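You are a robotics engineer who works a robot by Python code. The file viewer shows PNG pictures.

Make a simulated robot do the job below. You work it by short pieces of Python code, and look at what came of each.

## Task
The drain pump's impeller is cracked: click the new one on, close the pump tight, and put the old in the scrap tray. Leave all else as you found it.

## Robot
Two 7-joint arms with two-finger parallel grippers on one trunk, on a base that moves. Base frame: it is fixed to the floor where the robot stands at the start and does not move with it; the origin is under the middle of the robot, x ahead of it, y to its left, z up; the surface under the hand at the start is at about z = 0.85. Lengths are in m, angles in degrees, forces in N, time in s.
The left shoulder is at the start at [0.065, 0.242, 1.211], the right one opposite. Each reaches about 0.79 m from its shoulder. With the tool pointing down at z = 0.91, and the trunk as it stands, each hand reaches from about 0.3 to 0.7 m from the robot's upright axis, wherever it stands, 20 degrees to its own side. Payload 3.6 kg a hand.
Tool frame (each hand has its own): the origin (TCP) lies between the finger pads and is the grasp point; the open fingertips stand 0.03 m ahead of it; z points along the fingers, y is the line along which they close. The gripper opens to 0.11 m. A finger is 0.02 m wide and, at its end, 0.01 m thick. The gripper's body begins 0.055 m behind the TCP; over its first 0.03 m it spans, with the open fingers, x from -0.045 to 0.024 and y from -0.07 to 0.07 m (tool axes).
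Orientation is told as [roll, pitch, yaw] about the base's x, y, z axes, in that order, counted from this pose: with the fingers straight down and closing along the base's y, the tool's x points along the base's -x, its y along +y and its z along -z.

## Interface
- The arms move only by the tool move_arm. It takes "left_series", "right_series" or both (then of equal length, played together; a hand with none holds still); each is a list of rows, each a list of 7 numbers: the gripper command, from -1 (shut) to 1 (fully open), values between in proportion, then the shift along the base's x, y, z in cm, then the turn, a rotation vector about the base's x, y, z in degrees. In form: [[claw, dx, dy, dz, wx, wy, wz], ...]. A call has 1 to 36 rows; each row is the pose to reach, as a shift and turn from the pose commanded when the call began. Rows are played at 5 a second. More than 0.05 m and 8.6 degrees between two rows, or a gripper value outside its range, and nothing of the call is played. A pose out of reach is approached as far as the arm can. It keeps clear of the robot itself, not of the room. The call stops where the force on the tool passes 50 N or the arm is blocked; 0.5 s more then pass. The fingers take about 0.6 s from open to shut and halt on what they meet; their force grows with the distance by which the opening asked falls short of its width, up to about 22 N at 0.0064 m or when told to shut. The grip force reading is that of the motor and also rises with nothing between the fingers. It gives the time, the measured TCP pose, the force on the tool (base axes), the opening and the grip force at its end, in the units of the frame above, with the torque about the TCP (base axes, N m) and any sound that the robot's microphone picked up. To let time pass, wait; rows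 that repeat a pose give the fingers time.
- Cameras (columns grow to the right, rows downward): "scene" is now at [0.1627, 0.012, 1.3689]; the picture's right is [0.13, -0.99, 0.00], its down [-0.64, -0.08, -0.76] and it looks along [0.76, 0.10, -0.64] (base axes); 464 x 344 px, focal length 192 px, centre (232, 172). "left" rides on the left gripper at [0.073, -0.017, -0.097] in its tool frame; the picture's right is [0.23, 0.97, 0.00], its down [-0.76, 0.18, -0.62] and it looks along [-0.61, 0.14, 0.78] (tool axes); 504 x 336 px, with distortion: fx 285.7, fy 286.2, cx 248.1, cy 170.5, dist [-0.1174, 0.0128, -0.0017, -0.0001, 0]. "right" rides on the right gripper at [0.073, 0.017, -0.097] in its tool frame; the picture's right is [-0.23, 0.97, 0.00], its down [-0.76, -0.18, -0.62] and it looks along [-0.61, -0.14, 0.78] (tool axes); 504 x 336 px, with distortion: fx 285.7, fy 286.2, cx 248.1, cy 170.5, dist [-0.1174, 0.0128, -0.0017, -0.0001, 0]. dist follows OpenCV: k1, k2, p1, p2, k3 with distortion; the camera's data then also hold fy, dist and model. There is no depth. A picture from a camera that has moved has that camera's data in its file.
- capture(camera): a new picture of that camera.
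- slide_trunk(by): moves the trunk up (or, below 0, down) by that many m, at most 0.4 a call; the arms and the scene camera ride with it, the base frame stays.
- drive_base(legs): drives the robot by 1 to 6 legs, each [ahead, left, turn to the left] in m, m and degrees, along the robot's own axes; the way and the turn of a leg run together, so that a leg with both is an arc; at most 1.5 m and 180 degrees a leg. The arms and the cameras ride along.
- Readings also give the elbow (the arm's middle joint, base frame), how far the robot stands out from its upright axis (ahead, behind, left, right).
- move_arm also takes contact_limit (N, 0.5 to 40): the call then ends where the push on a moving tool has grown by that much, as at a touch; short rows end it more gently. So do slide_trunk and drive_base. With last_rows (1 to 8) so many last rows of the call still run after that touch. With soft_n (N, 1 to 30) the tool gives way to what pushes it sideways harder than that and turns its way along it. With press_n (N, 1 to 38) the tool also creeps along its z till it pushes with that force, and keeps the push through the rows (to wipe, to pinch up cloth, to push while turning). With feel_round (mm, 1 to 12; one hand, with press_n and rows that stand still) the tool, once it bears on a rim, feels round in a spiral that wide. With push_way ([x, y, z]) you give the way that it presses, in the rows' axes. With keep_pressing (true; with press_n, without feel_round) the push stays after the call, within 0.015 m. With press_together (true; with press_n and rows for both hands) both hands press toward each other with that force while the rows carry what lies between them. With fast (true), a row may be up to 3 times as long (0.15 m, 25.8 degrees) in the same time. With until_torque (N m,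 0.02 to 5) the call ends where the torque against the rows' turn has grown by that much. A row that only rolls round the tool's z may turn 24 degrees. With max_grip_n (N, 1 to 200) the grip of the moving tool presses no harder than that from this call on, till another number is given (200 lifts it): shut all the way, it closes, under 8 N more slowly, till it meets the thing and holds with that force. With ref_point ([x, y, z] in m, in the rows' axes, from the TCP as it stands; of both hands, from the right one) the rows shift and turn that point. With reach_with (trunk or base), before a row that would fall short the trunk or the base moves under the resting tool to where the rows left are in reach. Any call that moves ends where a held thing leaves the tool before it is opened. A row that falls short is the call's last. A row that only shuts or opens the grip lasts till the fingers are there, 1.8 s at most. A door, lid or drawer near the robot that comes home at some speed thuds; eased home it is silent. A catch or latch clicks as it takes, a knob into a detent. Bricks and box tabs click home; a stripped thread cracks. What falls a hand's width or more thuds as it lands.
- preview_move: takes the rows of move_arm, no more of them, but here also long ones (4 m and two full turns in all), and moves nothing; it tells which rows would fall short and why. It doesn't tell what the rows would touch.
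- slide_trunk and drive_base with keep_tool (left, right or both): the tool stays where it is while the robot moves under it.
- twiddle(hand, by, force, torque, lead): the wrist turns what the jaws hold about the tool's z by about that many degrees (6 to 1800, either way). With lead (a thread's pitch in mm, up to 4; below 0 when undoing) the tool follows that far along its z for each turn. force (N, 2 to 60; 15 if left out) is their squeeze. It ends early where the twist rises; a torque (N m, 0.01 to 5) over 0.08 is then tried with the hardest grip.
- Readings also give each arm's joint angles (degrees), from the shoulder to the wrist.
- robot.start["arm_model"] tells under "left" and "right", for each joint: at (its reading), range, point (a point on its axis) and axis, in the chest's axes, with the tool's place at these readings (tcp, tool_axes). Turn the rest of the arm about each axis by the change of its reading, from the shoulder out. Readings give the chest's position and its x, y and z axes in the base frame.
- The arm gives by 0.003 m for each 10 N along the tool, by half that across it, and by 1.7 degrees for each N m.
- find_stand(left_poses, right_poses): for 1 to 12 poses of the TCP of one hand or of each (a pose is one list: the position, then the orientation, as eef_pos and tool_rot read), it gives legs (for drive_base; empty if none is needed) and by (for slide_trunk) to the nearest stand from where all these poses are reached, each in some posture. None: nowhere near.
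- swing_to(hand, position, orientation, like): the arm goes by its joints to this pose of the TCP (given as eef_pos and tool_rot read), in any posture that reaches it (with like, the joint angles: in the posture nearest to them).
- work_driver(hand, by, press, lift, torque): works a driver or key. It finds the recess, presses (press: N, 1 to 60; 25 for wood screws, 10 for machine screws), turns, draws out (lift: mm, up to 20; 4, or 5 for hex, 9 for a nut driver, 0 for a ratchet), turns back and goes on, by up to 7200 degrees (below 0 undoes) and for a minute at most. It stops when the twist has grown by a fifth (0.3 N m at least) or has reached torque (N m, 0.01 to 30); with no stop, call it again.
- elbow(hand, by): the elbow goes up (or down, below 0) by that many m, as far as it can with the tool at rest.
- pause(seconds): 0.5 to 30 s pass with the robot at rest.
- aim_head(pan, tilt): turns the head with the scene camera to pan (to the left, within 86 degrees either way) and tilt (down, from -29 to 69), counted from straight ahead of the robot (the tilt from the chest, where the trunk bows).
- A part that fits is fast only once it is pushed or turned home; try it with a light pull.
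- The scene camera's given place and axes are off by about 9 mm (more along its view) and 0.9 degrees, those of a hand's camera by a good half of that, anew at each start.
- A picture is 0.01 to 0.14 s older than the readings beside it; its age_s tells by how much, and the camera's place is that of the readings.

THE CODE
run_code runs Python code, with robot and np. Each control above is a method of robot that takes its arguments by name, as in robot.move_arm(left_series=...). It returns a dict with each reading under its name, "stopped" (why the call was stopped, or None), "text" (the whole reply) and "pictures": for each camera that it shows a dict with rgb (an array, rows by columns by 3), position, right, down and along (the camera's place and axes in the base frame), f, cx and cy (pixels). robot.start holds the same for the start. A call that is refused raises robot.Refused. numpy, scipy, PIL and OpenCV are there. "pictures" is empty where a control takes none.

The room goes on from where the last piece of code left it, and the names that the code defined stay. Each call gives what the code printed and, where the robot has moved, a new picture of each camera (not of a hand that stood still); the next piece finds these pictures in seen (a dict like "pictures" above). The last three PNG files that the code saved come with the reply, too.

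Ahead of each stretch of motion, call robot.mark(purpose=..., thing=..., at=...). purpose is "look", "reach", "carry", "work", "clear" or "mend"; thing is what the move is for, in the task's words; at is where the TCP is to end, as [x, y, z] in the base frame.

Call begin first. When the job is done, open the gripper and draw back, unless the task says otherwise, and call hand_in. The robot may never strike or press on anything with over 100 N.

Request:
begin()

```text
The code runs in /workdir/runs/start0.
clock: 0.0
left_eef_pos: [0.3341, 0.2395, 1.1856]
left_tool_rot: [0.0, 0.1, 0.1]
left_wrist_force: [0.3, -0.6, 0.6]
left_ft_torque: [0.04, 0.02, 0.03]
left_gripper_width: 0.11
left_grasp_force: 0.1
left_joint angles: [113.7, 58.4, -72.6, 127.9, -115.9, 139.0, -157.8]
left_elbow: [0.242, 0.493, 1.2691]
right_eef_pos: [0.4029, -0.0855, 1.1421]
right_tool_rot: [-0.1, 0.1, 0.0]
right_wrist_force: [-0.2, 0.4, -0.1]
right_ft_torque: [0.01, 0.03, 0.01]
right_gripper_width: 0.1098
right_grasp_force: 0.1
right_joint angles: [114.6, 28.8, -87.2, 110.4, -110.8, 116.8, -136.3]
right_elbow: [0.3371, -0.3683, 1.2988]
trunk travel left (down, up): [-0.326, 0.437]
robot x, y, heading: [0.0014, 0.001, 0.2]
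stands out: [0.462, 0.275, 0.561, 0.425]
chest position: [0.0456, -0.0002, 1.2121]
chest axes: [[0.9921, 0.0, -0.1253], [0.0, 1.0, -0.0001], [0.1253, 0.0001, 0.9921]]
head pan, tilt: [7.2, 40.1]
at 0 s; pictures: scene, right, left
```

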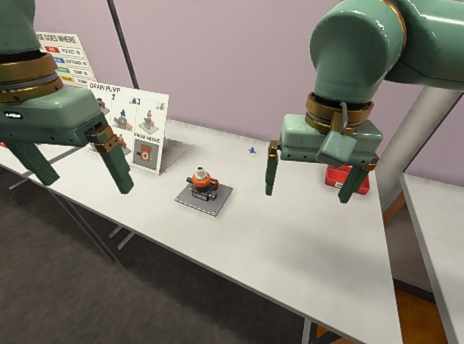

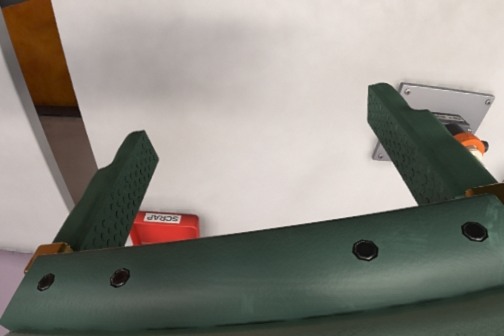

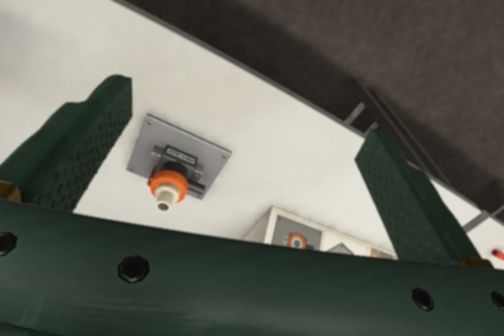

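```python
from PIL import Image
import cv2
print(robot.start.keys())
P=robot.start['pictures']
for k,v in P.items():
    print(k,{a:(b if a!='rgb' else b.shape) for a,b in v.items()})
def crop(p,box,s,name):
    im=Image.fromarray(p['rgb'] if isinstance(p,dict) else p).crop(box)
    im=im.resize((int(im.width*s),int(im.height*s)),Image.LANCZOS); im.save(name)
crop(P['scene'],(60,60,200,200),7,'a.png')
crop(P['scene'],(160,130,280,230),8,'b.png')
crop(P['left'],(110,100,250,230),7,'c.png')
print(robot.start['arm_model'])
```

```text
dict_keys(['stopped', 'text', 'clock', 'left_eef_pos', 'left_tool_rot', 'left_wrist_force', 'left_ft_torque', 'left_gripper_width', 'left_grasp_force', 'left_joint angles', 'left_elbow', 'right_eef_pos', 'right_tool_rot', 'right_wrist_force', 'right_ft_torque', 'right_gripper_width', 'right_grasp_force', 'right_joint angles', 'right_elbow', 'trunk travel left (down, up)', 'robot x, y, heading', 'stands out', 'chest position', 'chest axes', 'head pan, tilt', 'pictures', 'arm_model'])
scene {'position': array([0.1627, 0.012 , 1.3689]), 'right': array([ 0.1256, -0.9921,  0.    ]), 'down': array([-0.6391, -0.081 , -0.7649]), 'along': array([ 0.7588,  0.0961, -0.6442]), 'f': 192.3, 'cx': 232.0, 'cy': 172.0, 'age_s': 0.023, 'rgb': (344, 464, 3)}
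right {'position': array([ 0.3294, -0.0692,  1.2393]), 'right': array([2.268e-01, 9.739e-01, 3.000e-04]), 'down': array([ 0.7626, -0.1778,  0.6219]), 'along': array([ 0.6058, -0.1408, -0.7831]), 'f': 285.7, 'cx': 248.1, 'cy': 170.5, 'fy': 286.2, 'dist': array([-1.174e-01,  1.280e-02, -1.700e-03, -1.000e-04,  0.000e+00]), 'model': 'radial', 'age_s': 0.017, 'rgb': (336, 504, 3)}
left {'position': array([0.2626, 0.2215, 1.2818]), 'right': array([-2.286e-01,  9.735e-01, -5.000e-04]), 'down': array([0.7624, 0.1794, 0.6218]), 'along': array([ 0.6054,  0.1418, -0.7831]), 'f': 285.7, 'cx': 248.1, 'cy': 170.5, 'fy': 286.2, 'dist': array([-1.174e-01,  1.280e-02, -1.700e-03, -1.000e-04,  0.000e+00]), 'model': 'radial', 'age_s': 0.032, 'rgb': (336, 504, 3)}
{'left': {'at': [113.67, 58.45, -72.59, 127.92, -115.88, 139.05, -157.81], 'range': [[-66.0, 170.0], [-23.0, 147.0], [-147.0, 147.0], [2.0, 144.0], [-164.0, 164.0], [-164.0, 164.0], [-172.0, 172.0]], 'point': [[0.0194, 0.1736, 0.0002], [0.0194, 0.2416, 0.0002], [0.0642, 0.3214, 0.0199], [0.1871, 0.4929, 0.0834], [0.2275, 0.419, 0.1307], [0.2663, 0.2393, 0.1982], [0.2732, 0.2392, 0.1437]], 'axis': [[0.0, -1.0, -0.0001], [-0.4018, -0.0001, 0.9157], [-0.4791, -0.8522, -0.2103], [0.6169, -0.1565, -0.7713], [-0.1981, 0.9176, -0.3446], [0.2612, 0.8028, 0.536], [-0.1248, 0.0012, 0.9922]], 'slides': [False, False, False, False, False, False, False], 'tcp': [0.2901, 0.2391, 0.0097], 'tool_axes': [[-0.9922, -0.0012, -0.1249], [-0.0011, 1.0, -0.0013], [0.1248, -0.0012, -0.9922]]}, 'right': {'at': [114.6, 28.78, -87.18, 110.36, -110.76, 116.77, -136.34], 'range': [[-66.0, 170.0], [-23.0, 147.0], [-147.0, 147.0], [2.0, 144.0], [-164.0, 164.0], [-164.0, 164.0], [-172.0, 172.0]], 'point': [[0.0194, -0.1738, 0.0002], [0.0194, -0.2418, 0.0002], [0.094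, -0.2869, 0.0344], [0.2801, -0.3665, 0.1213], [0.3166, -0.2797, 0.1432], [0.3388, -0.0862, 0.1634], [0.3456, -0.0862, 0.1088]], 'axis': [[0.0, -1.0, -0.0001], [0.4168, 0.0001, -0.909], [0.7967, -0.4815, 0.3652], [-0.4378, -0.0432, 0.898], [0.1133, 0.9882, 0.1028], [-0.5311, 0.6264, -0.5705], [0.1245, 0.0004, -0.9922]], 'slides': [False, False, False, False, False, False, False], 'tcp': [0.3624, -0.0861, -0.0251], 'tool_axes': [[-0.9922, -0.0003, -0.1245], [-0.0003, 1.0, 0.0003], [0.1245, 0.0004, -0.9922]]}}
at 0 s; pictures: a.png, b.png, c.png
```

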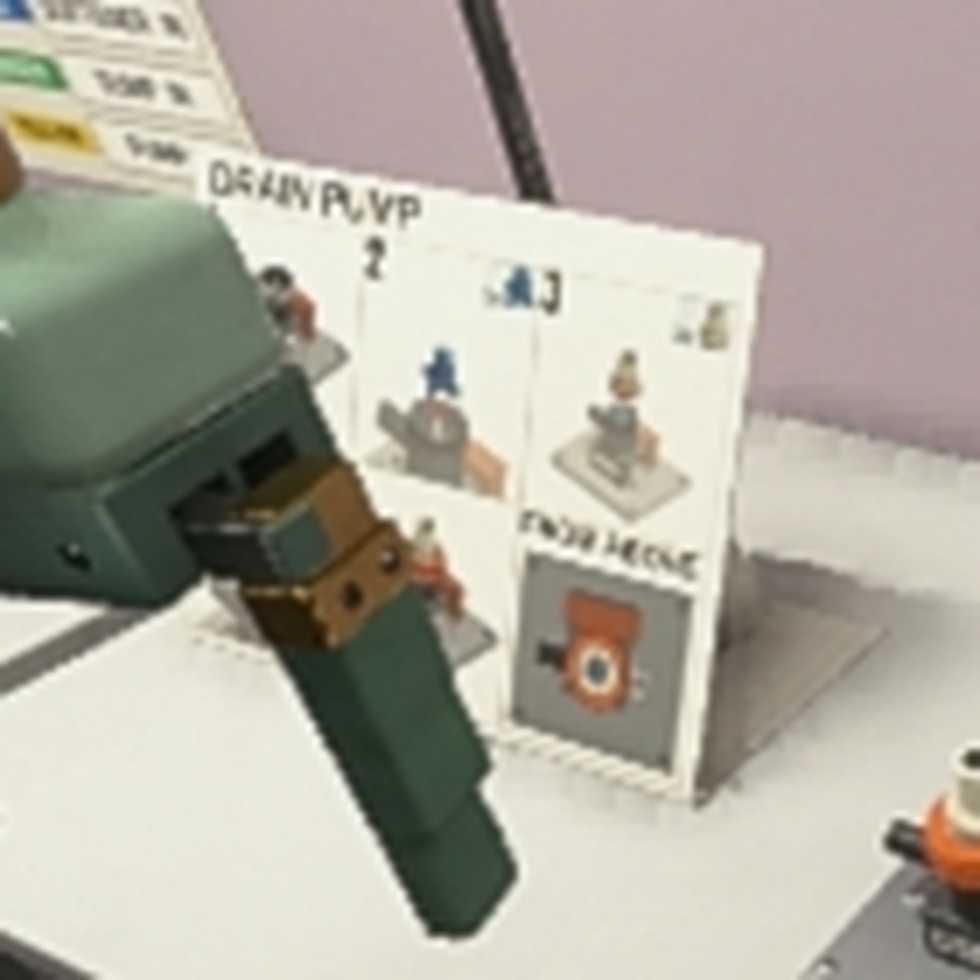

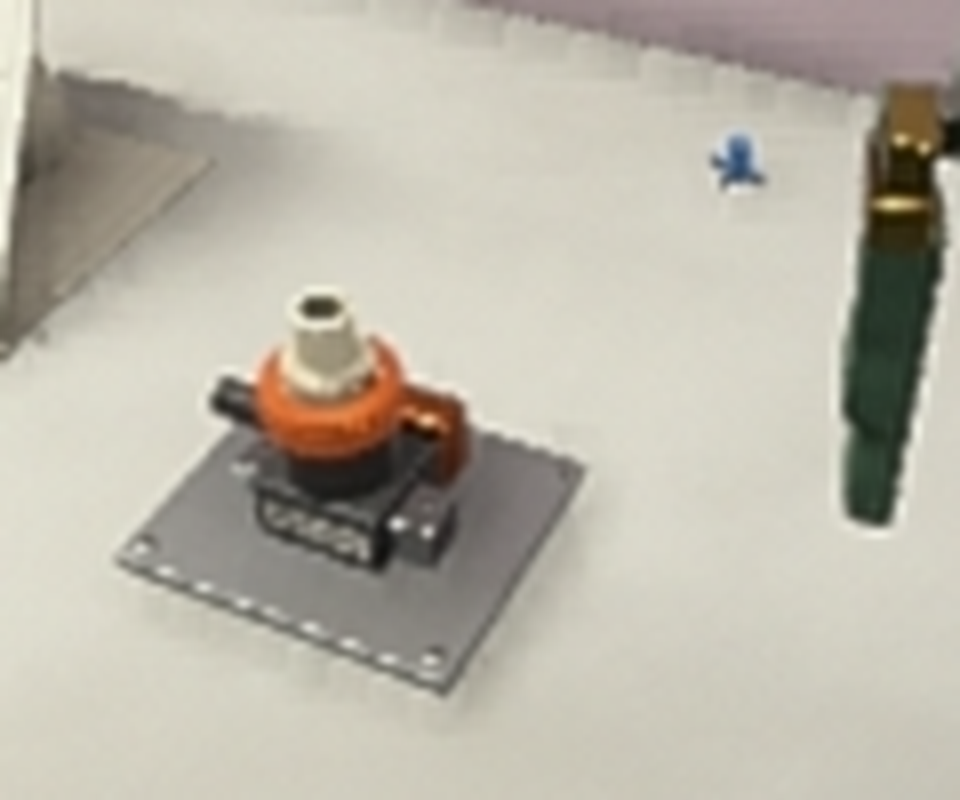

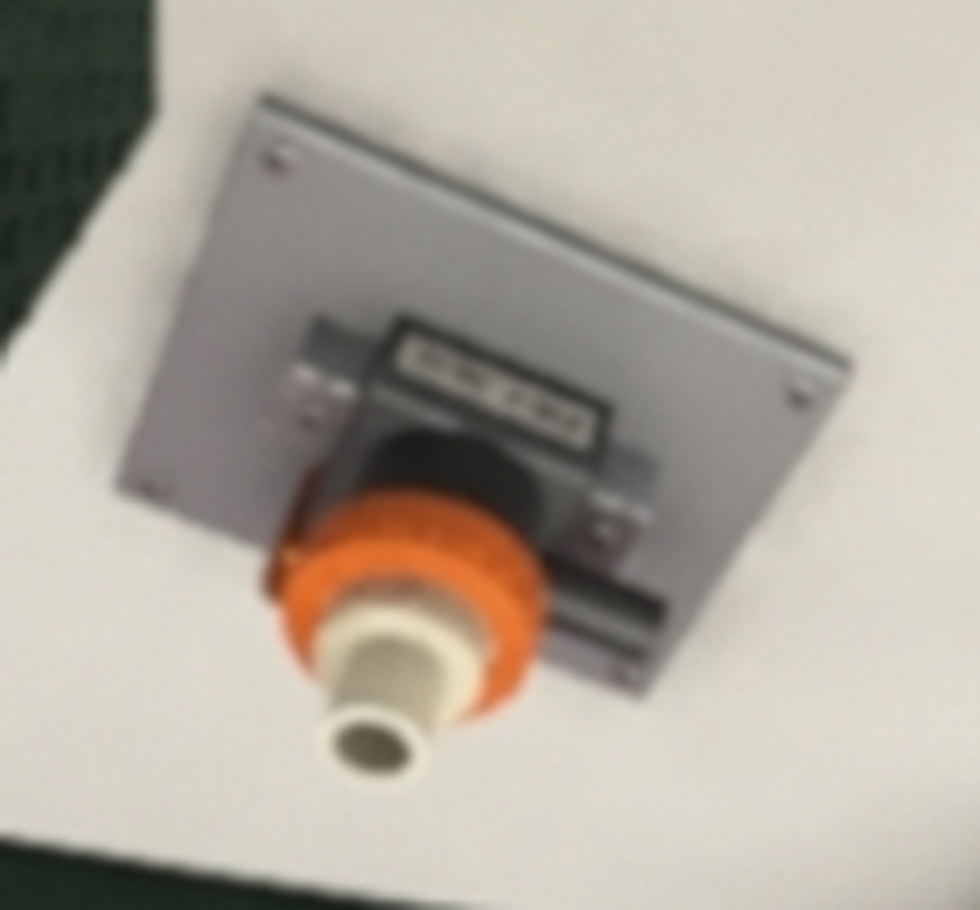

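```python
from scipy.spatial.transform import Rotation as Rot
def Kd(p):
    K=np.array([[p['f'],0,p['cx']],[0,p.get('fy',p['f']),p['cy']],[0,0,1.]])
    d=np.array(p.get('dist',np.zeros(5)),float)
    return K,d
def Rc(p): return np.array([p['right'],p['down'],p['along']],float).T
def ray(p,u,v):
    K,d=Kd(p)
    n=cv2.undistortPoints(np.array([[[u,v]]],float),K,d)[0,0]
    r=Rc(p)@np.array([n[0],n[1],1.]); return np.array(p['position'],float),r/np.linalg.norm(r)
def onz(p,u,v,z):
    o,r=ray(p,u,v); return o+r*(z-o[2])/r[2]
def proj(p,X):
    K,d=Kd(p); X=np.atleast_2d(np.array(X,float))
    c=(X-np.array(p['position']))@Rc(p)
    return cv2.projectPoints(c,np.zeros(3),np.zeros(3),K,d)[0][:,0]
def tri(*obs):
    A=np.zeros((3,3));b=np.zeros(3);rs=[]
    for p,u,v in obs:
        o,r=ray(p,u,v);M=np.eye(3)-np.outer(r,r);A+=M;b+=M@o;rs.append((o,M))
    X=np.linalg.solve(A,b)
    return X.round(4),[round(float(np.linalg.norm(M@(X-o))),4) for o,M in rs]
np.set_printoptions(suppress=True,precision=4)
S,L,R_=P['scene'],P['left'],P['right']
sc=lambda x,y:(160+x/8-.5,130+y/8-.5)
lc=lambda x,y:(110+x/7-.5,100+y/7-.5)
print('spout',tri((S,*sc(320,305)),(L,*lc(372,748))))
print('corner near right',tri((S,*sc(447,688)),(L,*lc(262,102)),(R_,401,83)))
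print('corner near left',tri((S,*sc(117,555)),(L,*lc(850,368)),(R_,494,95.5)))
print('corner far right',tri((S,*sc(588,465)),(L,*lc(117,485)),(R_,372,159)))
for z in (0.85,):
    print('imp',onz(S,*sc(738,172),z))
    print('card',onz(S,60+697/7,60+803/7,z),onz(S,60+190/7,60+640/7,z))
    print('tray',onz(S,325,183,z),onz(S,366,194,z),onz(R_,198,215,z+.02),onz(R_,136,211,z+.02))
    print('table edge',onz(S,0,165,z),onz(S,135,232,z),onz(S,350,340,z),onz(S,402,340,z),onz(S,380,205,z),onz(S,170,120,z),onz(S,265,141,z))
```

```text
spout (array([0.5888, 0.1664, 0.9993]), [0.0112, 0.0112])
corner near right (array([0.5149, 0.108 , 0.8721]), [0.0119, 0.0094, 0.0042])
corner near left (array([0.559 , 0.2566, 0.8754]), [0.0146, 0.0123, 0.0044])
corner far right (array([0.6412, 0.0696, 0.8718]), [0.0137, 0.0101, 0.0042])
imp [0.9415 0.0148 0.85  ]
card [0.7192 0.3833 0.85  ] [0.8386 0.7982 0.85  ]
tray [ 0.7533 -0.2809  0.85  ] [ 0.711  -0.4167  0.85  ] [ 0.6984 -0.2527  0.87  ] [ 0.6626 -0.366   0.87  ]
table edge [0.6935 1.1031 0.85  ] [0.4542 0.3478 0.85  ] [ 0.2724 -0.2187  0.85  ] [ 0.2859 -0.3247  0.85  ] [ 0.6617 -0.4439  0.85  ] [1.22   0.5315 0.85  ] [ 1.0427 -0.0489  0.85  ]
at 0 s; pictures: none, as the robot has not moved
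```

```python
def fs(**k):
    try:
        r=robot.find_stand(**k); print(r['text'])
    except Exception as e: print('ERR',e)
fs(right_poses=[[0.92,0.015,0.90,0,0,0]])
fs(right_poses=[[0.92,0.015,0.90,0,0,0],[0.59,0.165,0.96,0,0,30],[0.75,-0.33,0.93,0,0,0]],left_poses=[[0.59,0.165,0.97,0,0,0],[0.59,0.165,1.08,0,0,0]])
fs(right_poses=[[0.59,0.165,0.96,0,0,30],[0.75,-0.33,0.93,0,0,0]],left_poses=[[0.59,0.165,0.97,0,0,0],[0.59,0.165,1.08,0,0,0]])
ims=[robot.capture(camera='scene') for i in range(6)]
print(ims[0].keys(), ims[-1].get('clock'), ims[0]['text'])
```

```text
legs: [[0.3, 0.225, 0.0], [0.0, 0.0, 30.0]]
by: 0.0
legs: [[0.3, 0.15, 0.0], [0.0, 0.0, 30.0]]
by: 0.1
legs: [[0.15, 0.0, 0.0], [0.0, 0.0, 15.0]]
by: -0.1
dict_keys(['stopped', 'text', 'taken', 'pictures']) None taken
at 0 s; pictures: scene
```

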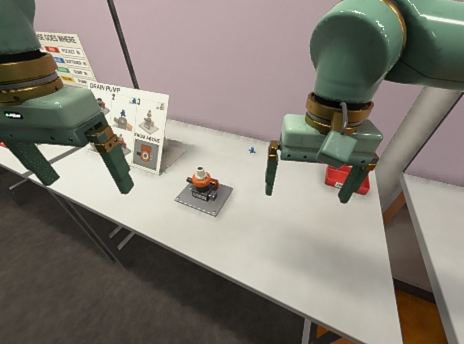

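```python
robot.mark(purpose='look',thing='room between the robot and the table',at=[0.4029,-0.0855,1.1421])
r=robot.aim_head(pan=10,tilt=69)
print(r['text'])
S2=robot.capture(camera='scene')['pictures']['scene']
print({a:b for a,b in S2.items() if a!='rgb'})
crop(S2,(0,0,464,344),2.5,'a.png')
```

```text
clock: 1.3
left_eef_pos: [0.3341, 0.2395, 1.1856]
left_tool_rot: [0.0, 0.1, 0.1]
left_wrist_force: [0.5, -0.4, -0.5]
left_ft_torque: [0.03, -0.02, -0.04]
left_gripper_width: 0.11
left_grasp_force: 0.0
left_joint angles: [113.7, 58.4, -72.6, 127.9, -115.9, 139.0, -157.8]
left_elbow: [0.242, 0.493, 1.2691]
right_eef_pos: [0.4029, -0.0855, 1.1421]
right_tool_rot: [-0.1, 0.1, 0.0]
right_wrist_force: [-0.1, 0.2, 0.4]
right_ft_torque: [0.02, -0.03, 0.02]
right_gripper_width: 0.1098
right_grasp_force: 0.1
right_joint angles: [114.6, 28.8, -87.2, 110.4, -110.8, 116.8, -136.3]
right_elbow: [0.3371, -0.3683, 1.2988]
trunk travel left (down, up): [-0.326, 0.437]
robot x, y, heading: [0.0014, 0.001, 0.2]
stands out: [0.462, 0.275, 0.561, 0.425]
chest position: [0.0456, -0.0002, 1.2121]
chest axes: [[0.9921, 0.0, -0.1253], [0.0, 1.0, -0.0001], [0.1253, 0.0001, 0.9921]]
head pan, tilt: [10.0, 68.7]
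{'position': array([0.1283, 0.0106, 1.3292]), 'right': array([ 0.1743, -0.9847,  0.    ]), 'down': array([-0.9177, -0.1624, -0.3626]), 'along': array([ 0.357 ,  0.0632, -0.932 ]), 'f': 192.3, 'cx': 232.0, 'cy': 172.0, 'age_s': 0.026}
at 1 s; pictures: scene, a.png
```

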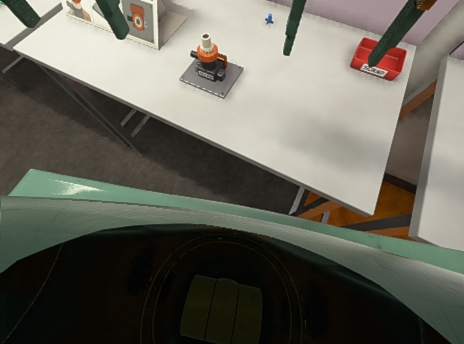

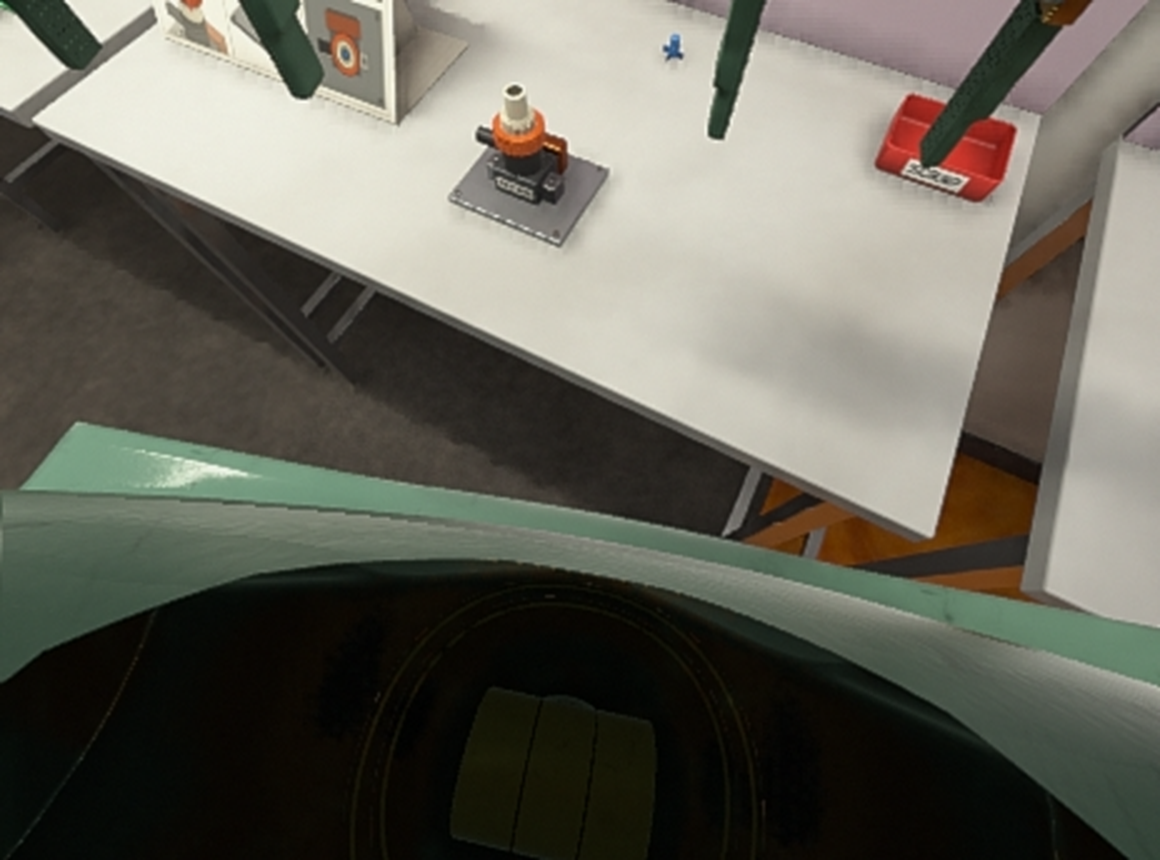

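```python
s2=lambda x,y:(x/2.5-.5,y/2.5-.5)
for z in (0.85,0.865):
    print(z,'corners',onz(S2,*s2(35,120),z),onz(S2,*s2(935,535),z),onz(S2,*s2(1040,115),z))
    print('plate',onz(S2,*s2(560,241),z+.005),onz(S2,*s2(449,196),z+.005),onz(S2,*s2(609,171),z+.005))
    print('imp',onz(S2,*s2(673,52),z))
    print('tray',[onz(S2,*s2(*q),z+.04) for q in [(877,160),(988,196),(1017,124),(908,95)]])
    print('card',onz(S2,*s2(398,122),z),onz(S2,*s2(165,38),z))
print('feet',onz(S2,*s2(352,388),0),onz(S2,*s2(330,340),0),onz(S2,*s2(728,533),0))
print('spout',tri((S2,*s2(515,91)),(L,*lc(372,748))))
print('corner near right',tri((L,*lc(262,102)),(R_,401,83)))
print('corner near left',tri((L,*lc(850,368)),(R_,494,95.5)))
print('corner far right',tri((L,*lc(117,485)),(R_,372,159)))
AM=robot.start['arm_model']
def fk_chest(h,q):
    m=AM[h];Rm=np.eye(3);t=np.zeros(3);pts=[]
    for i in range(7):
        a=np.array(m['axis'][i]);a=a/np.linalg.norm(a);p=np.array(m['point'][i])
        pts.append(Rm@p+t)
        Ri=Rot.from_rotvec(a*np.radians(q[i]-m['at'][i])).as_matrix()
        t=t+Rm@(p-Ri@p);Rm=Rm@Ri
    return Rm@np.array(m['tcp'])+t,Rm@np.array(m['tool_axes']).T,np.array(pts)
def fk(h,q,rd):
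    C=np.array(rd['chest axes']).T;c=np.array(rd['chest position'])
    p,Rm,pts=fk_chest(h,q);return C@p+c,C@Rm,pts@C.T+c
for h in('left','right'):
    p,Rm,pts=fk(h,robot.start[h+'_joint angles'],robot.start);print(p,Rm,pts,np.linalg.norm(np.diff(pts,axis=0),axis=1))
```

```text
0.85 corners [0.6459 0.8953 0.85  ] [ 0.2645 -0.3197  0.85  ] [ 0.9071 -0.5212  0.85  ]
plate [0.5568 0.1134 0.855 ] [0.6047 0.2705 0.855 ] [0.6851 0.0714 0.855 ]
imp [0.9549 0.0131 0.85  ]
tray [array([ 0.7212, -0.2617,  0.89  ]), array([ 0.6833, -0.3913,  0.89  ]), array([ 0.8192, -0.4445,  0.89  ]), array([ 0.8517, -0.3082,  0.89  ])]
card [0.7324 0.383  0.85  ] [0.8499 0.8015 0.85  ]
0.865 corners [0.6297 0.8676 0.865 ] [ 0.2603 -0.3094  0.865 ] [ 0.8827 -0.5046  0.865 ]
plate [0.5432 0.1102 0.87  ] [0.5897 0.2623 0.87  ] [0.6675 0.0694 0.87  ]
imp [0.929 0.013 0.865]
tray [array([ 0.701 , -0.2524,  0.905 ]), array([ 0.6644, -0.3776,  0.905 ]), array([ 0.7956, -0.4289,  0.905 ]), array([ 0.827 , -0.2974,  0.905 ])]
card [0.7135 0.3713 0.865 ] [0.8273 0.7767 0.865 ]
feet [0.6551 0.8196 0.    ] [0.806  0.9479 0.    ] [ 0.4129 -0.3475  0.    ]
spout (array([0.5884, 0.1637, 0.9996]), [0.0117, 0.0117])
corner near right (array([0.5141, 0.1077, 0.8613]), [0.0033, 0.0033])
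corner near left (array([0.5585, 0.2586, 0.8632]), [0.005, 0.005])
corner far right (array([0.6409, 0.0694, 0.8617]), [0.003, 0.003])
[0.3349 0.2387 1.1855] [[-1.     -0.0006  0.0008]
 [-0.0005  1.     -0.0013]
 [-0.0009 -0.0013 -1.    ]] [[0.0649 0.1734 1.2099]
 [0.0649 0.2414 1.2098]
 [0.1118 0.3212 1.2238]
 [0.2419 0.4925 1.2715]
 [0.2878 0.4186 1.3134]
 [0.3346 0.2389 1.3755]
 [0.3347 0.2388 1.3205]] [0.068  0.0936 0.2203 0.0966 0.1958 0.0549]
[ 0.4019 -0.0865  1.1417] [[-1.      0.0005 -0.0006]
 [ 0.0005  1.     -0.0005]
 [ 0.0006 -0.0006 -1.    ]] [[ 0.0649 -0.174   1.2099]
 [ 0.0649 -0.242   1.2099]
 [ 0.1432 -0.2871  1.2345]
 [ 0.3386 -0.3668  1.2974]
 [ 0.3776 -0.28    1.3145]
 [ 0.4021 -0.0865  1.3316]
 [ 0.402  -0.0865  1.2766]] [0.068  0.0936 0.2203 0.0967 0.1958 0.055 ]
at 1 s; pictures: none, as the robot has not moved
```

```python
rd=r
def pv(h,pos,rv=(0,0,0)):
    d=(np.array(pos)-np.array(rd[h+'_eef_pos']))*100
    try: print(pos,robot.preview_move(**{h+'_series':[[1,*d,*rv]]})['text'])
    except Exception as e: print('ERR',e)
for x in (0.62,0.65,0.68,0.72,0.76,0.8):
    pv('right',[x,-0.24,0.90])
for x in (0.6,0.65,0.7,0.8,1.1,1.4):
    print(x);fs(right_poses=[[x,-0.24,0.90,0,0,0]])
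```

```text
[0.62, -0.24, 0.9] right hand would fall short: row 1 (row 1: joint 7 at its end (1 is at the shoulder); short by 0.016 m and 0.0 degrees; another posture of the arm reaches the last pose; with reach_with the robot looks for a place from which the rows are in reach)
[0.65, -0.24, 0.9] right hand would fall short: row 1 (row 1: joint 7 at its end (1 is at the shoulder); short by 0.058 m and 0.0 degrees; another posture of the arm reaches the last pose; with reach_with the robot looks for a place from which the rows are in reach)
[0.68, -0.24, 0.9] right hand would fall short: row 1 (row 1: joint 7 at its end (1 is at the shoulder); short by 0.095 m and 0.0 degrees; the last pose is in reach with the trunk moved by -0.15 m; with reach_with the robot looks for a place from which the rows are in reach)
[0.72, -0.24, 0.9] right hand would fall short: row 1 (row 1: joint 7 at its end (1 is at the shoulder); short by 0.141 m and 0.0 degrees; the last pose is in reach with the trunk moved by -0.15 m; with reach_with the robot looks for a place from which the rows are in reach)
[0.76, -0.24, 0.9] right hand would fall short: row 1 (row 1: joint 7 at its end (1 is at the shoulder); short by 0.187 m and 0.0 degrees; the last pose is in reach with the trunk moved by -0.3 m; with reach_with the robot looks for a place from which the rows are in reach)
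[0.8, -0.24, 0.9] right hand would fall short: row 1 (row 1: joint 7 at its end (1 is at the shoulder); short by 0.228 m and 0.0 degrees; no clear posture reaches the last pose from here; it does with the base 0.1 m ahead and 0.0 to the left and the trunk moved by -0.3; with reach_with the robot looks for a place from which the rows are in reach)
0.6
legs: [[0.075, 0.0, 0.0]]
by: 0.0
0.65
legs: [[0.075, 0.0, 0.0]]
by: -0.1
0.7
legs: [[0.15, 0.0, 0.0]]
by: -0.1
0.8
legs: [[0.225, 0.0, 0.0], [0.0, 0.0, 15.0]]
by: 0.0
1.1
legs: None
by: None
1.4
legs: None
by: None
at 1 s; pictures: scene
```

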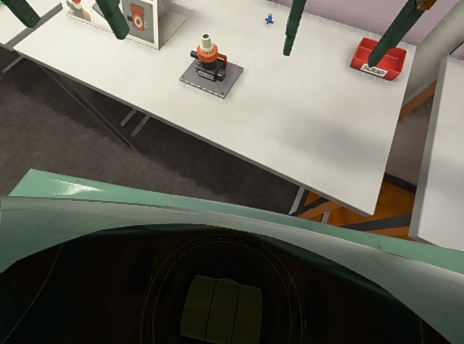

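```python
import time
nT=np.array([np.cos(np.radians(-17.6)),np.sin(np.radians(-17.6)),0]);tT=np.array([-nT[1],nT[0],0])
for n_ in (0.8,0.85,0.9,0.95,1.0,1.05):
  for yaw in (0,45):
    p=nT*n_+tT*0.29
    t0=time.time();q=robot.find_stand(right_poses=[[p[0],p[1],0.90,0,0,yaw]])
    print(n_,yaw,q['legs'],q['by'],None if not q['legs'] else round(float(np.dot(q['legs'][0][:2],nT[:2])),3),round(time.time()-t0,1))
q=robot.find_stand(right_poses=[[-0.2,1.3,0.90,0,0,90]]);print(q['text'])
```

```text
0.8 0 [[0.225, 0.075, 0.0], [0.0, 0.0, 30.0]] 0.0 0.192 0.4
0.8 45 [[0.225, 0.075, 0.0], [0.0, 0.0, 30.0]] 0.0 0.192 0.3
0.85 0 [[0.3, 0.225, 0.0], [0.0, 0.0, 15.0]] 0.0 0.218 0.3
0.85 45 [[0.3, 0.225, 0.0], [0.0, 0.0, 15.0]] 0.0 0.218 0.3
0.9 0 [[0.3, 0.225, 0.0], [0.0, 0.0, 30.0]] 0.0 0.218 0.3
0.9 45 [[0.3, 0.225, 0.0], [0.0, 0.0, 30.0]] 0.0 0.218 0.3
0.95 0 [[0.3, 0.225, 0.0], [0.0, 0.0, 60.0]] 0.0 0.218 0.3
0.95 45 [[0.3, 0.225, 0.0], [0.0, 0.0, 60.0]] 0.0 0.218 0.3
1.0 0 [[0.3, 0.225, 0.0], [0.0, 0.0, 60.0]] 0.0 0.218 0.3
1.0 45 [[0.3, 0.225, 0.0], [0.0, 0.0, 60.0]] 0.0 0.218 0.3
1.05 0 None None None 0.2
1.05 45 None None None 0.2
legs: [[0.0, 1.2, 0.0]]
by: 0.0
at 1 s; pictures: scene
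```

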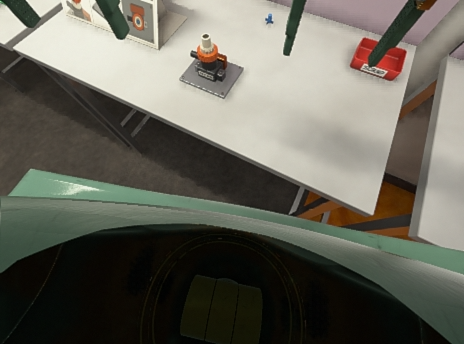

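```python
robot.mark(purpose='reach',thing='the drain pump',at=[0.637,0.163,1.142])
r=robot.aim_head(pan=-8,tilt=50)
S3=robot.capture(camera='scene')['pictures']['scene']
r=robot.drive_base(legs=[[0.24,0.083,18]])
print(r['text']);rd=r
def caps(*names):
    return [robot.capture(camera=n)['pictures'][n] for n in names]
S4,L4,R4=caps('scene','left','right')
crop(S4,(0,0,464,344),2.5,'a.png')
crop(L4,(0,0,504,336),2.5,'b.png')
```

```text
clock: 6.1
left_eef_pos: [0.4689, 0.4529, 1.1865]
left_tool_rot: [-0.2, 0.0, 18.5]
left_wrist_force: [0.2, 0.4, -0.4]
left_ft_torque: [0.0, -0.01, 0.02]
left_gripper_width: 0.11
left_grasp_force: 0.0
left_joint angles: [113.6, 58.5, -72.6, 127.9, -115.8, 139.0, -157.8]
left_elbow: [0.3031, 0.6642, 1.273]
right_eef_pos: [0.6363, 0.1656, 1.1425]
right_tool_rot: [0.0, 0.1, 18.4]
right_wrist_force: [-0.3, -0.2, 0.0]
right_ft_torque: [-0.01, 0.02, 0.02]
right_gripper_width: 0.1098
right_grasp_force: 0.0
right_joint angles: [114.6, 28.8, -87.2, 110.4, -110.7, 116.8, -136.3]
right_elbow: [0.6612, -0.1205, 1.2993]
trunk travel left (down, up): [-0.326, 0.437]
robot x, y, heading: [0.2272, 0.1179, 18.4]
stands out: [0.461, 0.283, 0.56, 0.425]
chest position: [0.2703, 0.1344, 1.2134]
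chest axes: [[0.9415, 0.3132, -0.1247], [-0.3156, 0.9489, 0.0002], [0.1184, 0.0392, 0.9922]]
head pan, tilt: [-8.1, 49.9]
at 6 s; pictures: scene, right, left, a.png, b.png
```

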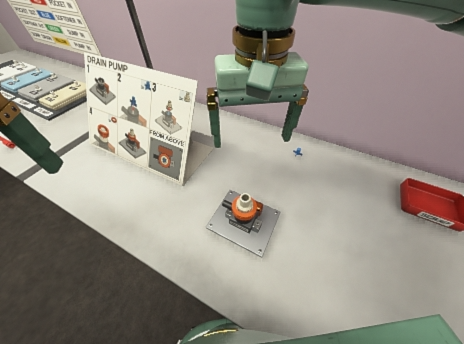

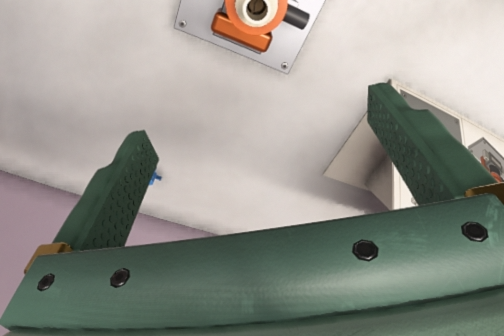

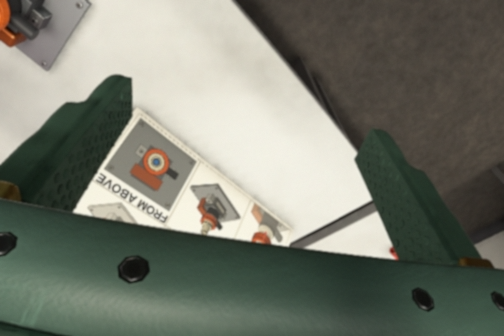

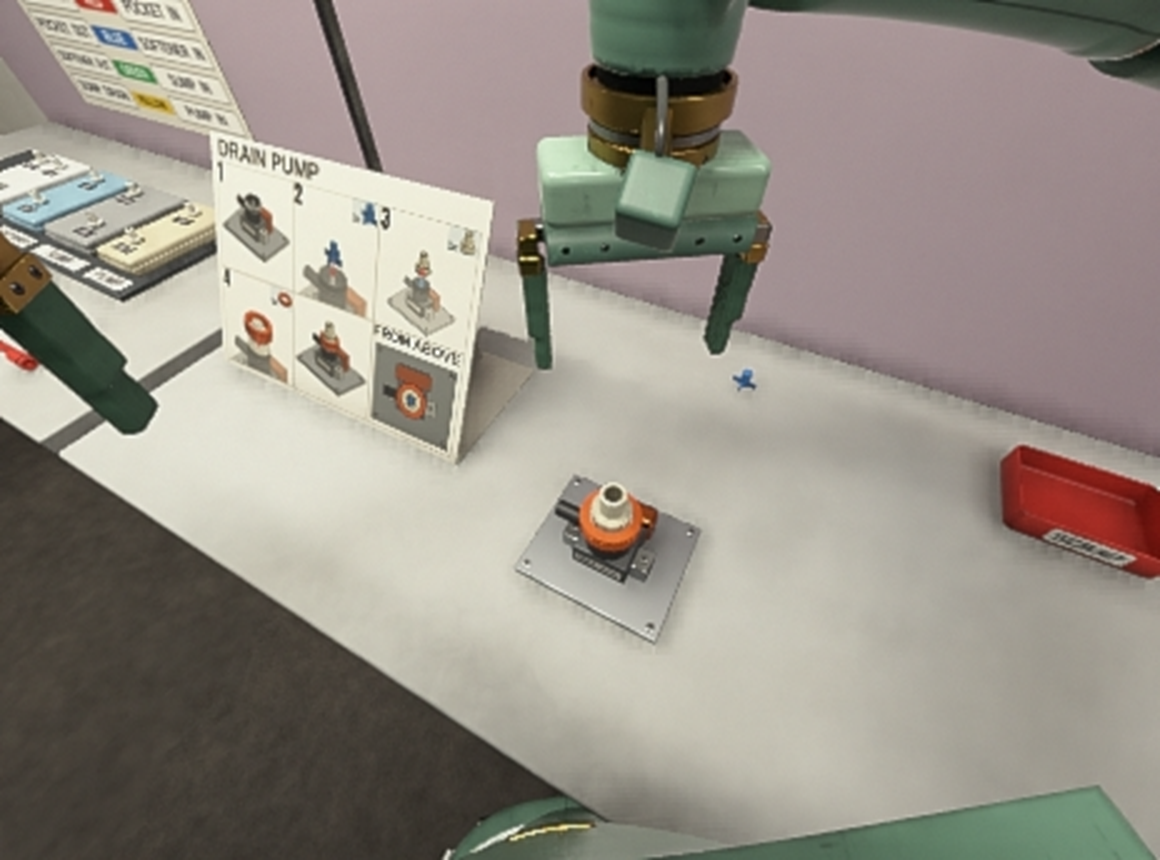

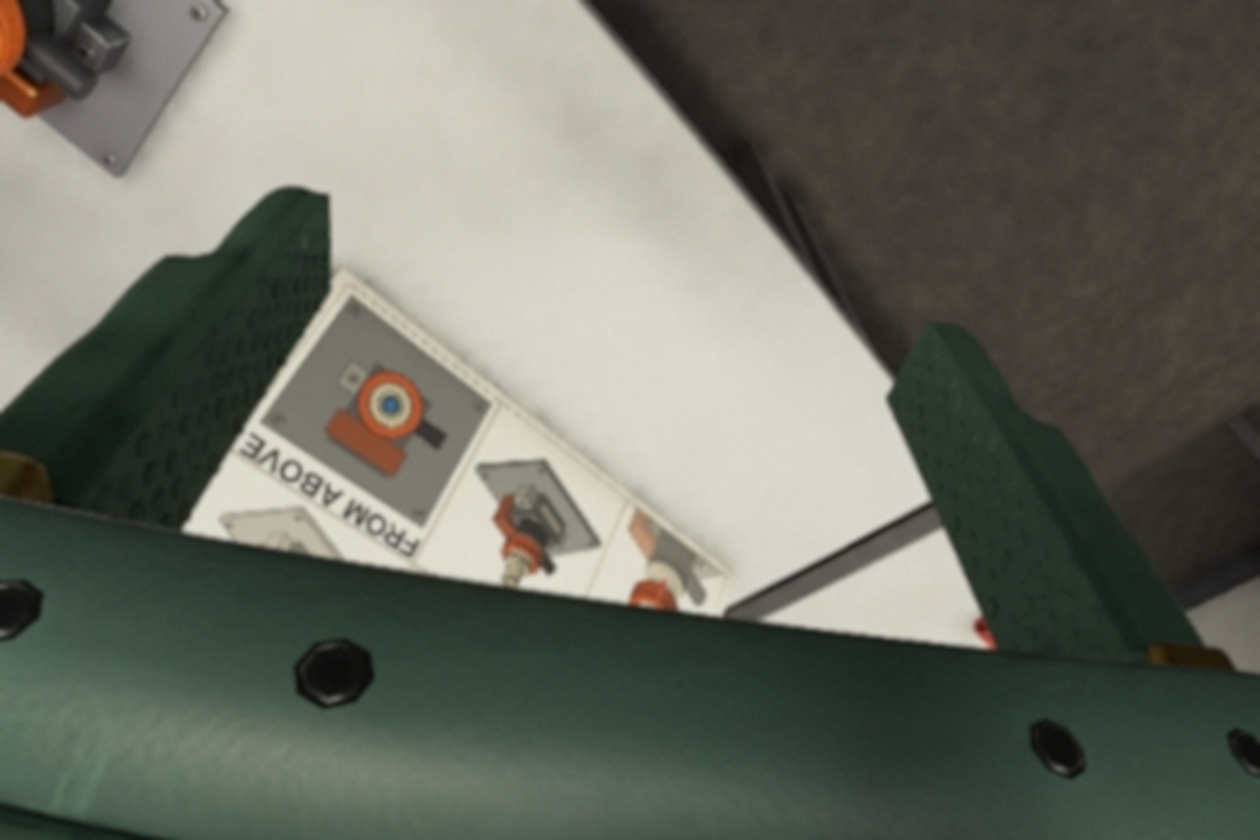

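```python
def capavg(n,k=5):
    ps=[robot.capture(camera=n)['pictures'][n] for i in range(k)]
    p=dict(ps[-1]);p['rgb']=np.mean([q['rgb'].astype(float) for q in ps],0).round().astype(np.uint8);return p
S4,L4,R4=capavg('scene'),capavg('left'),capavg('right')
crop(S4,(80,45,205,190),8,'a.png')
crop(S4,(195,180,290,265),10,'b.png')
crop(R4,(165,0,335,85),7,'c.png')
```

```text
at 6 s; pictures: a.png, b.png, c.png
```

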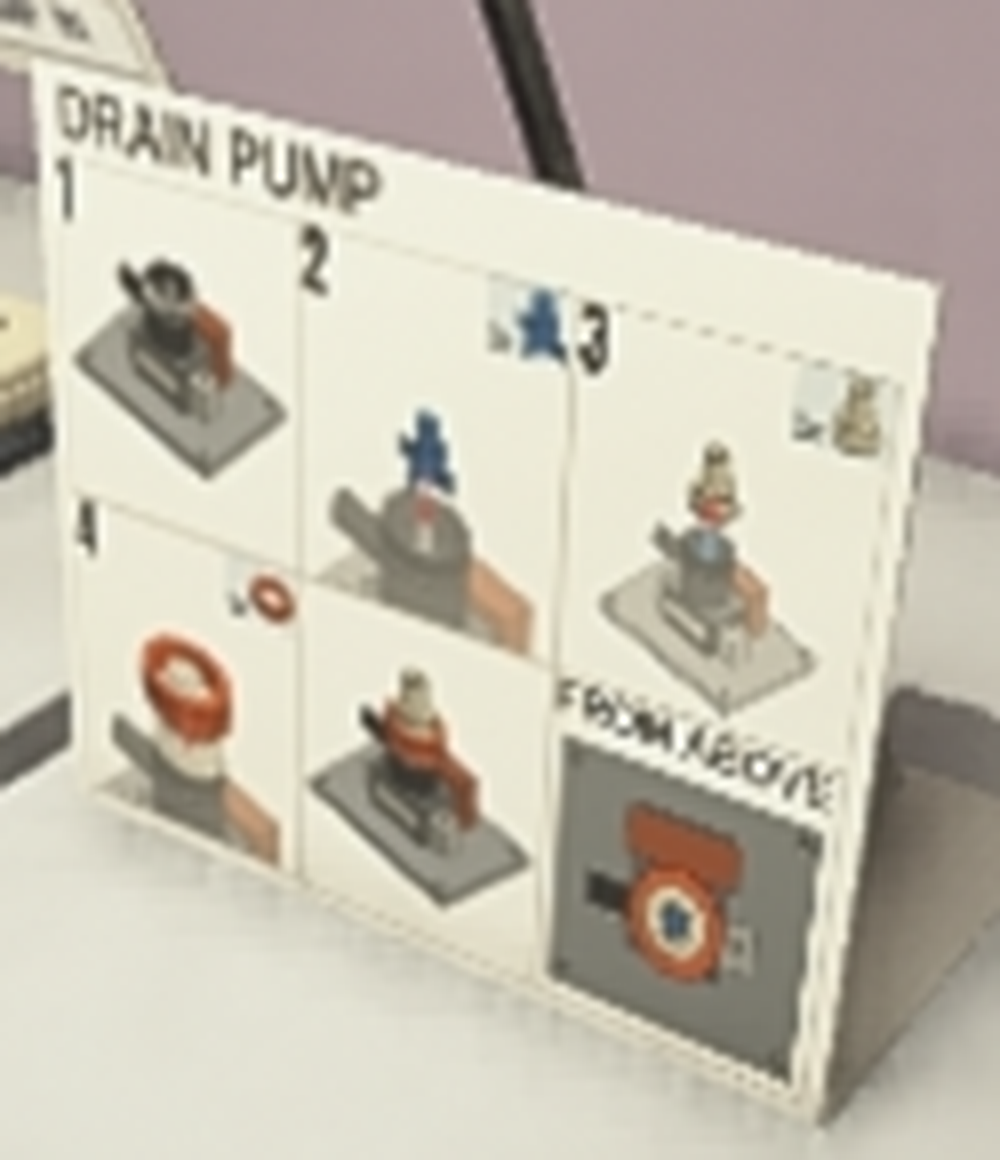

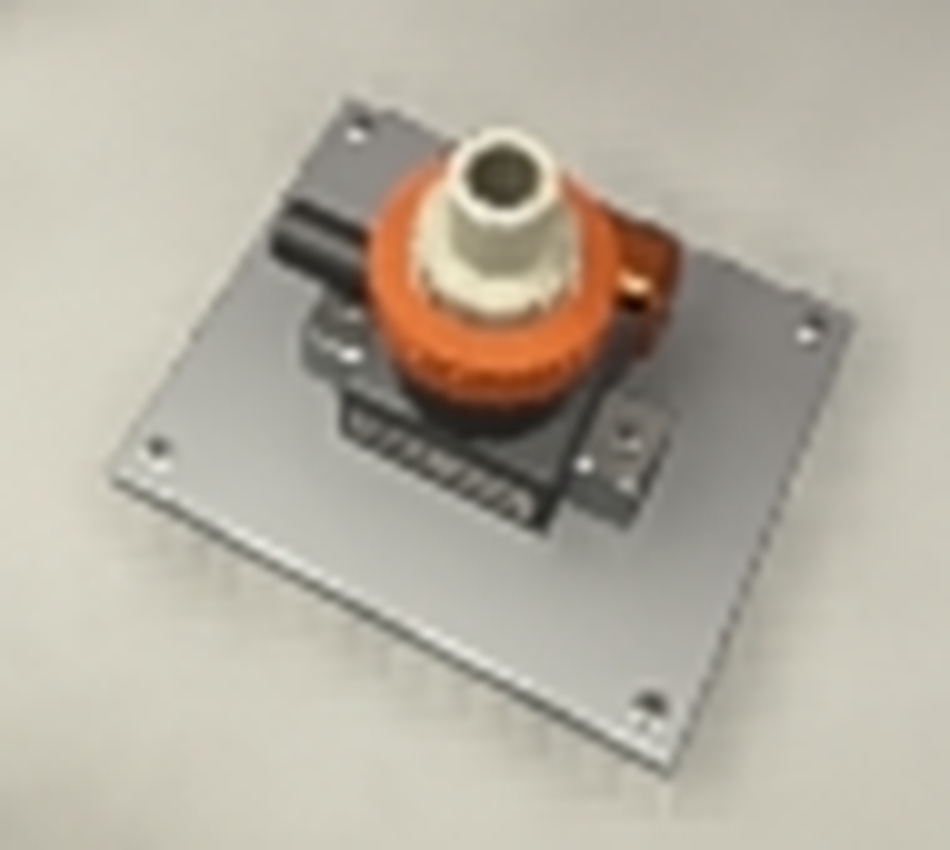

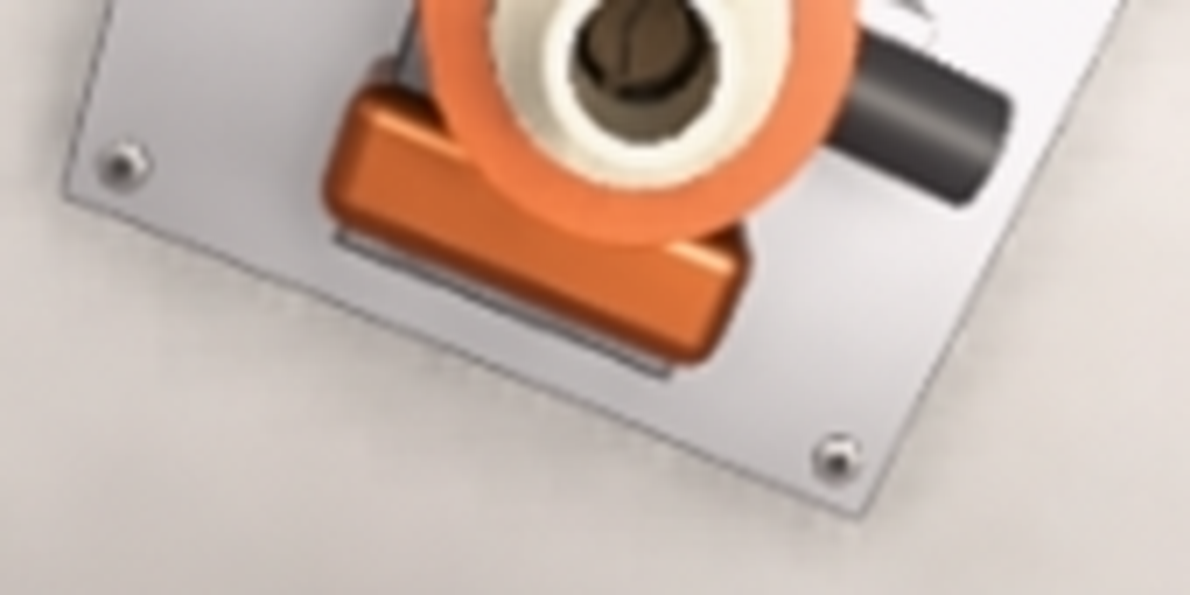

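```python
def mosaic(items,name,cols=None):
    ims=[]
    for p,box,s in items:
        im=Image.fromarray(p['rgb'] if isinstance(p,dict) else p).crop(box)
        ims.append(im.resize((int(im.width*s),int(im.height*s)),Image.BICUBIC))
    W=sum(i.width for i in ims);H=max(i.height for i in ims)
    o=Image.new('RGB',(W,H));x=0
    for i in ims:o.paste(i,(x,0));x+=i.width
    o.save(name)
mosaic([(R_,(360,70,504,180),5),(L4,(0,0,150,120),5)],'a.png')
def bright(p,g=0.55): return (255*(p['rgb']/255.)**g).astype(np.uint8)
crop(bright(R4),(0,0,504,336),3,'b.png')
crop(bright(S4),(190,40,330,170),8,'c.png')
```

```text
at 6 s; pictures: a.png, b.png, c.png
```

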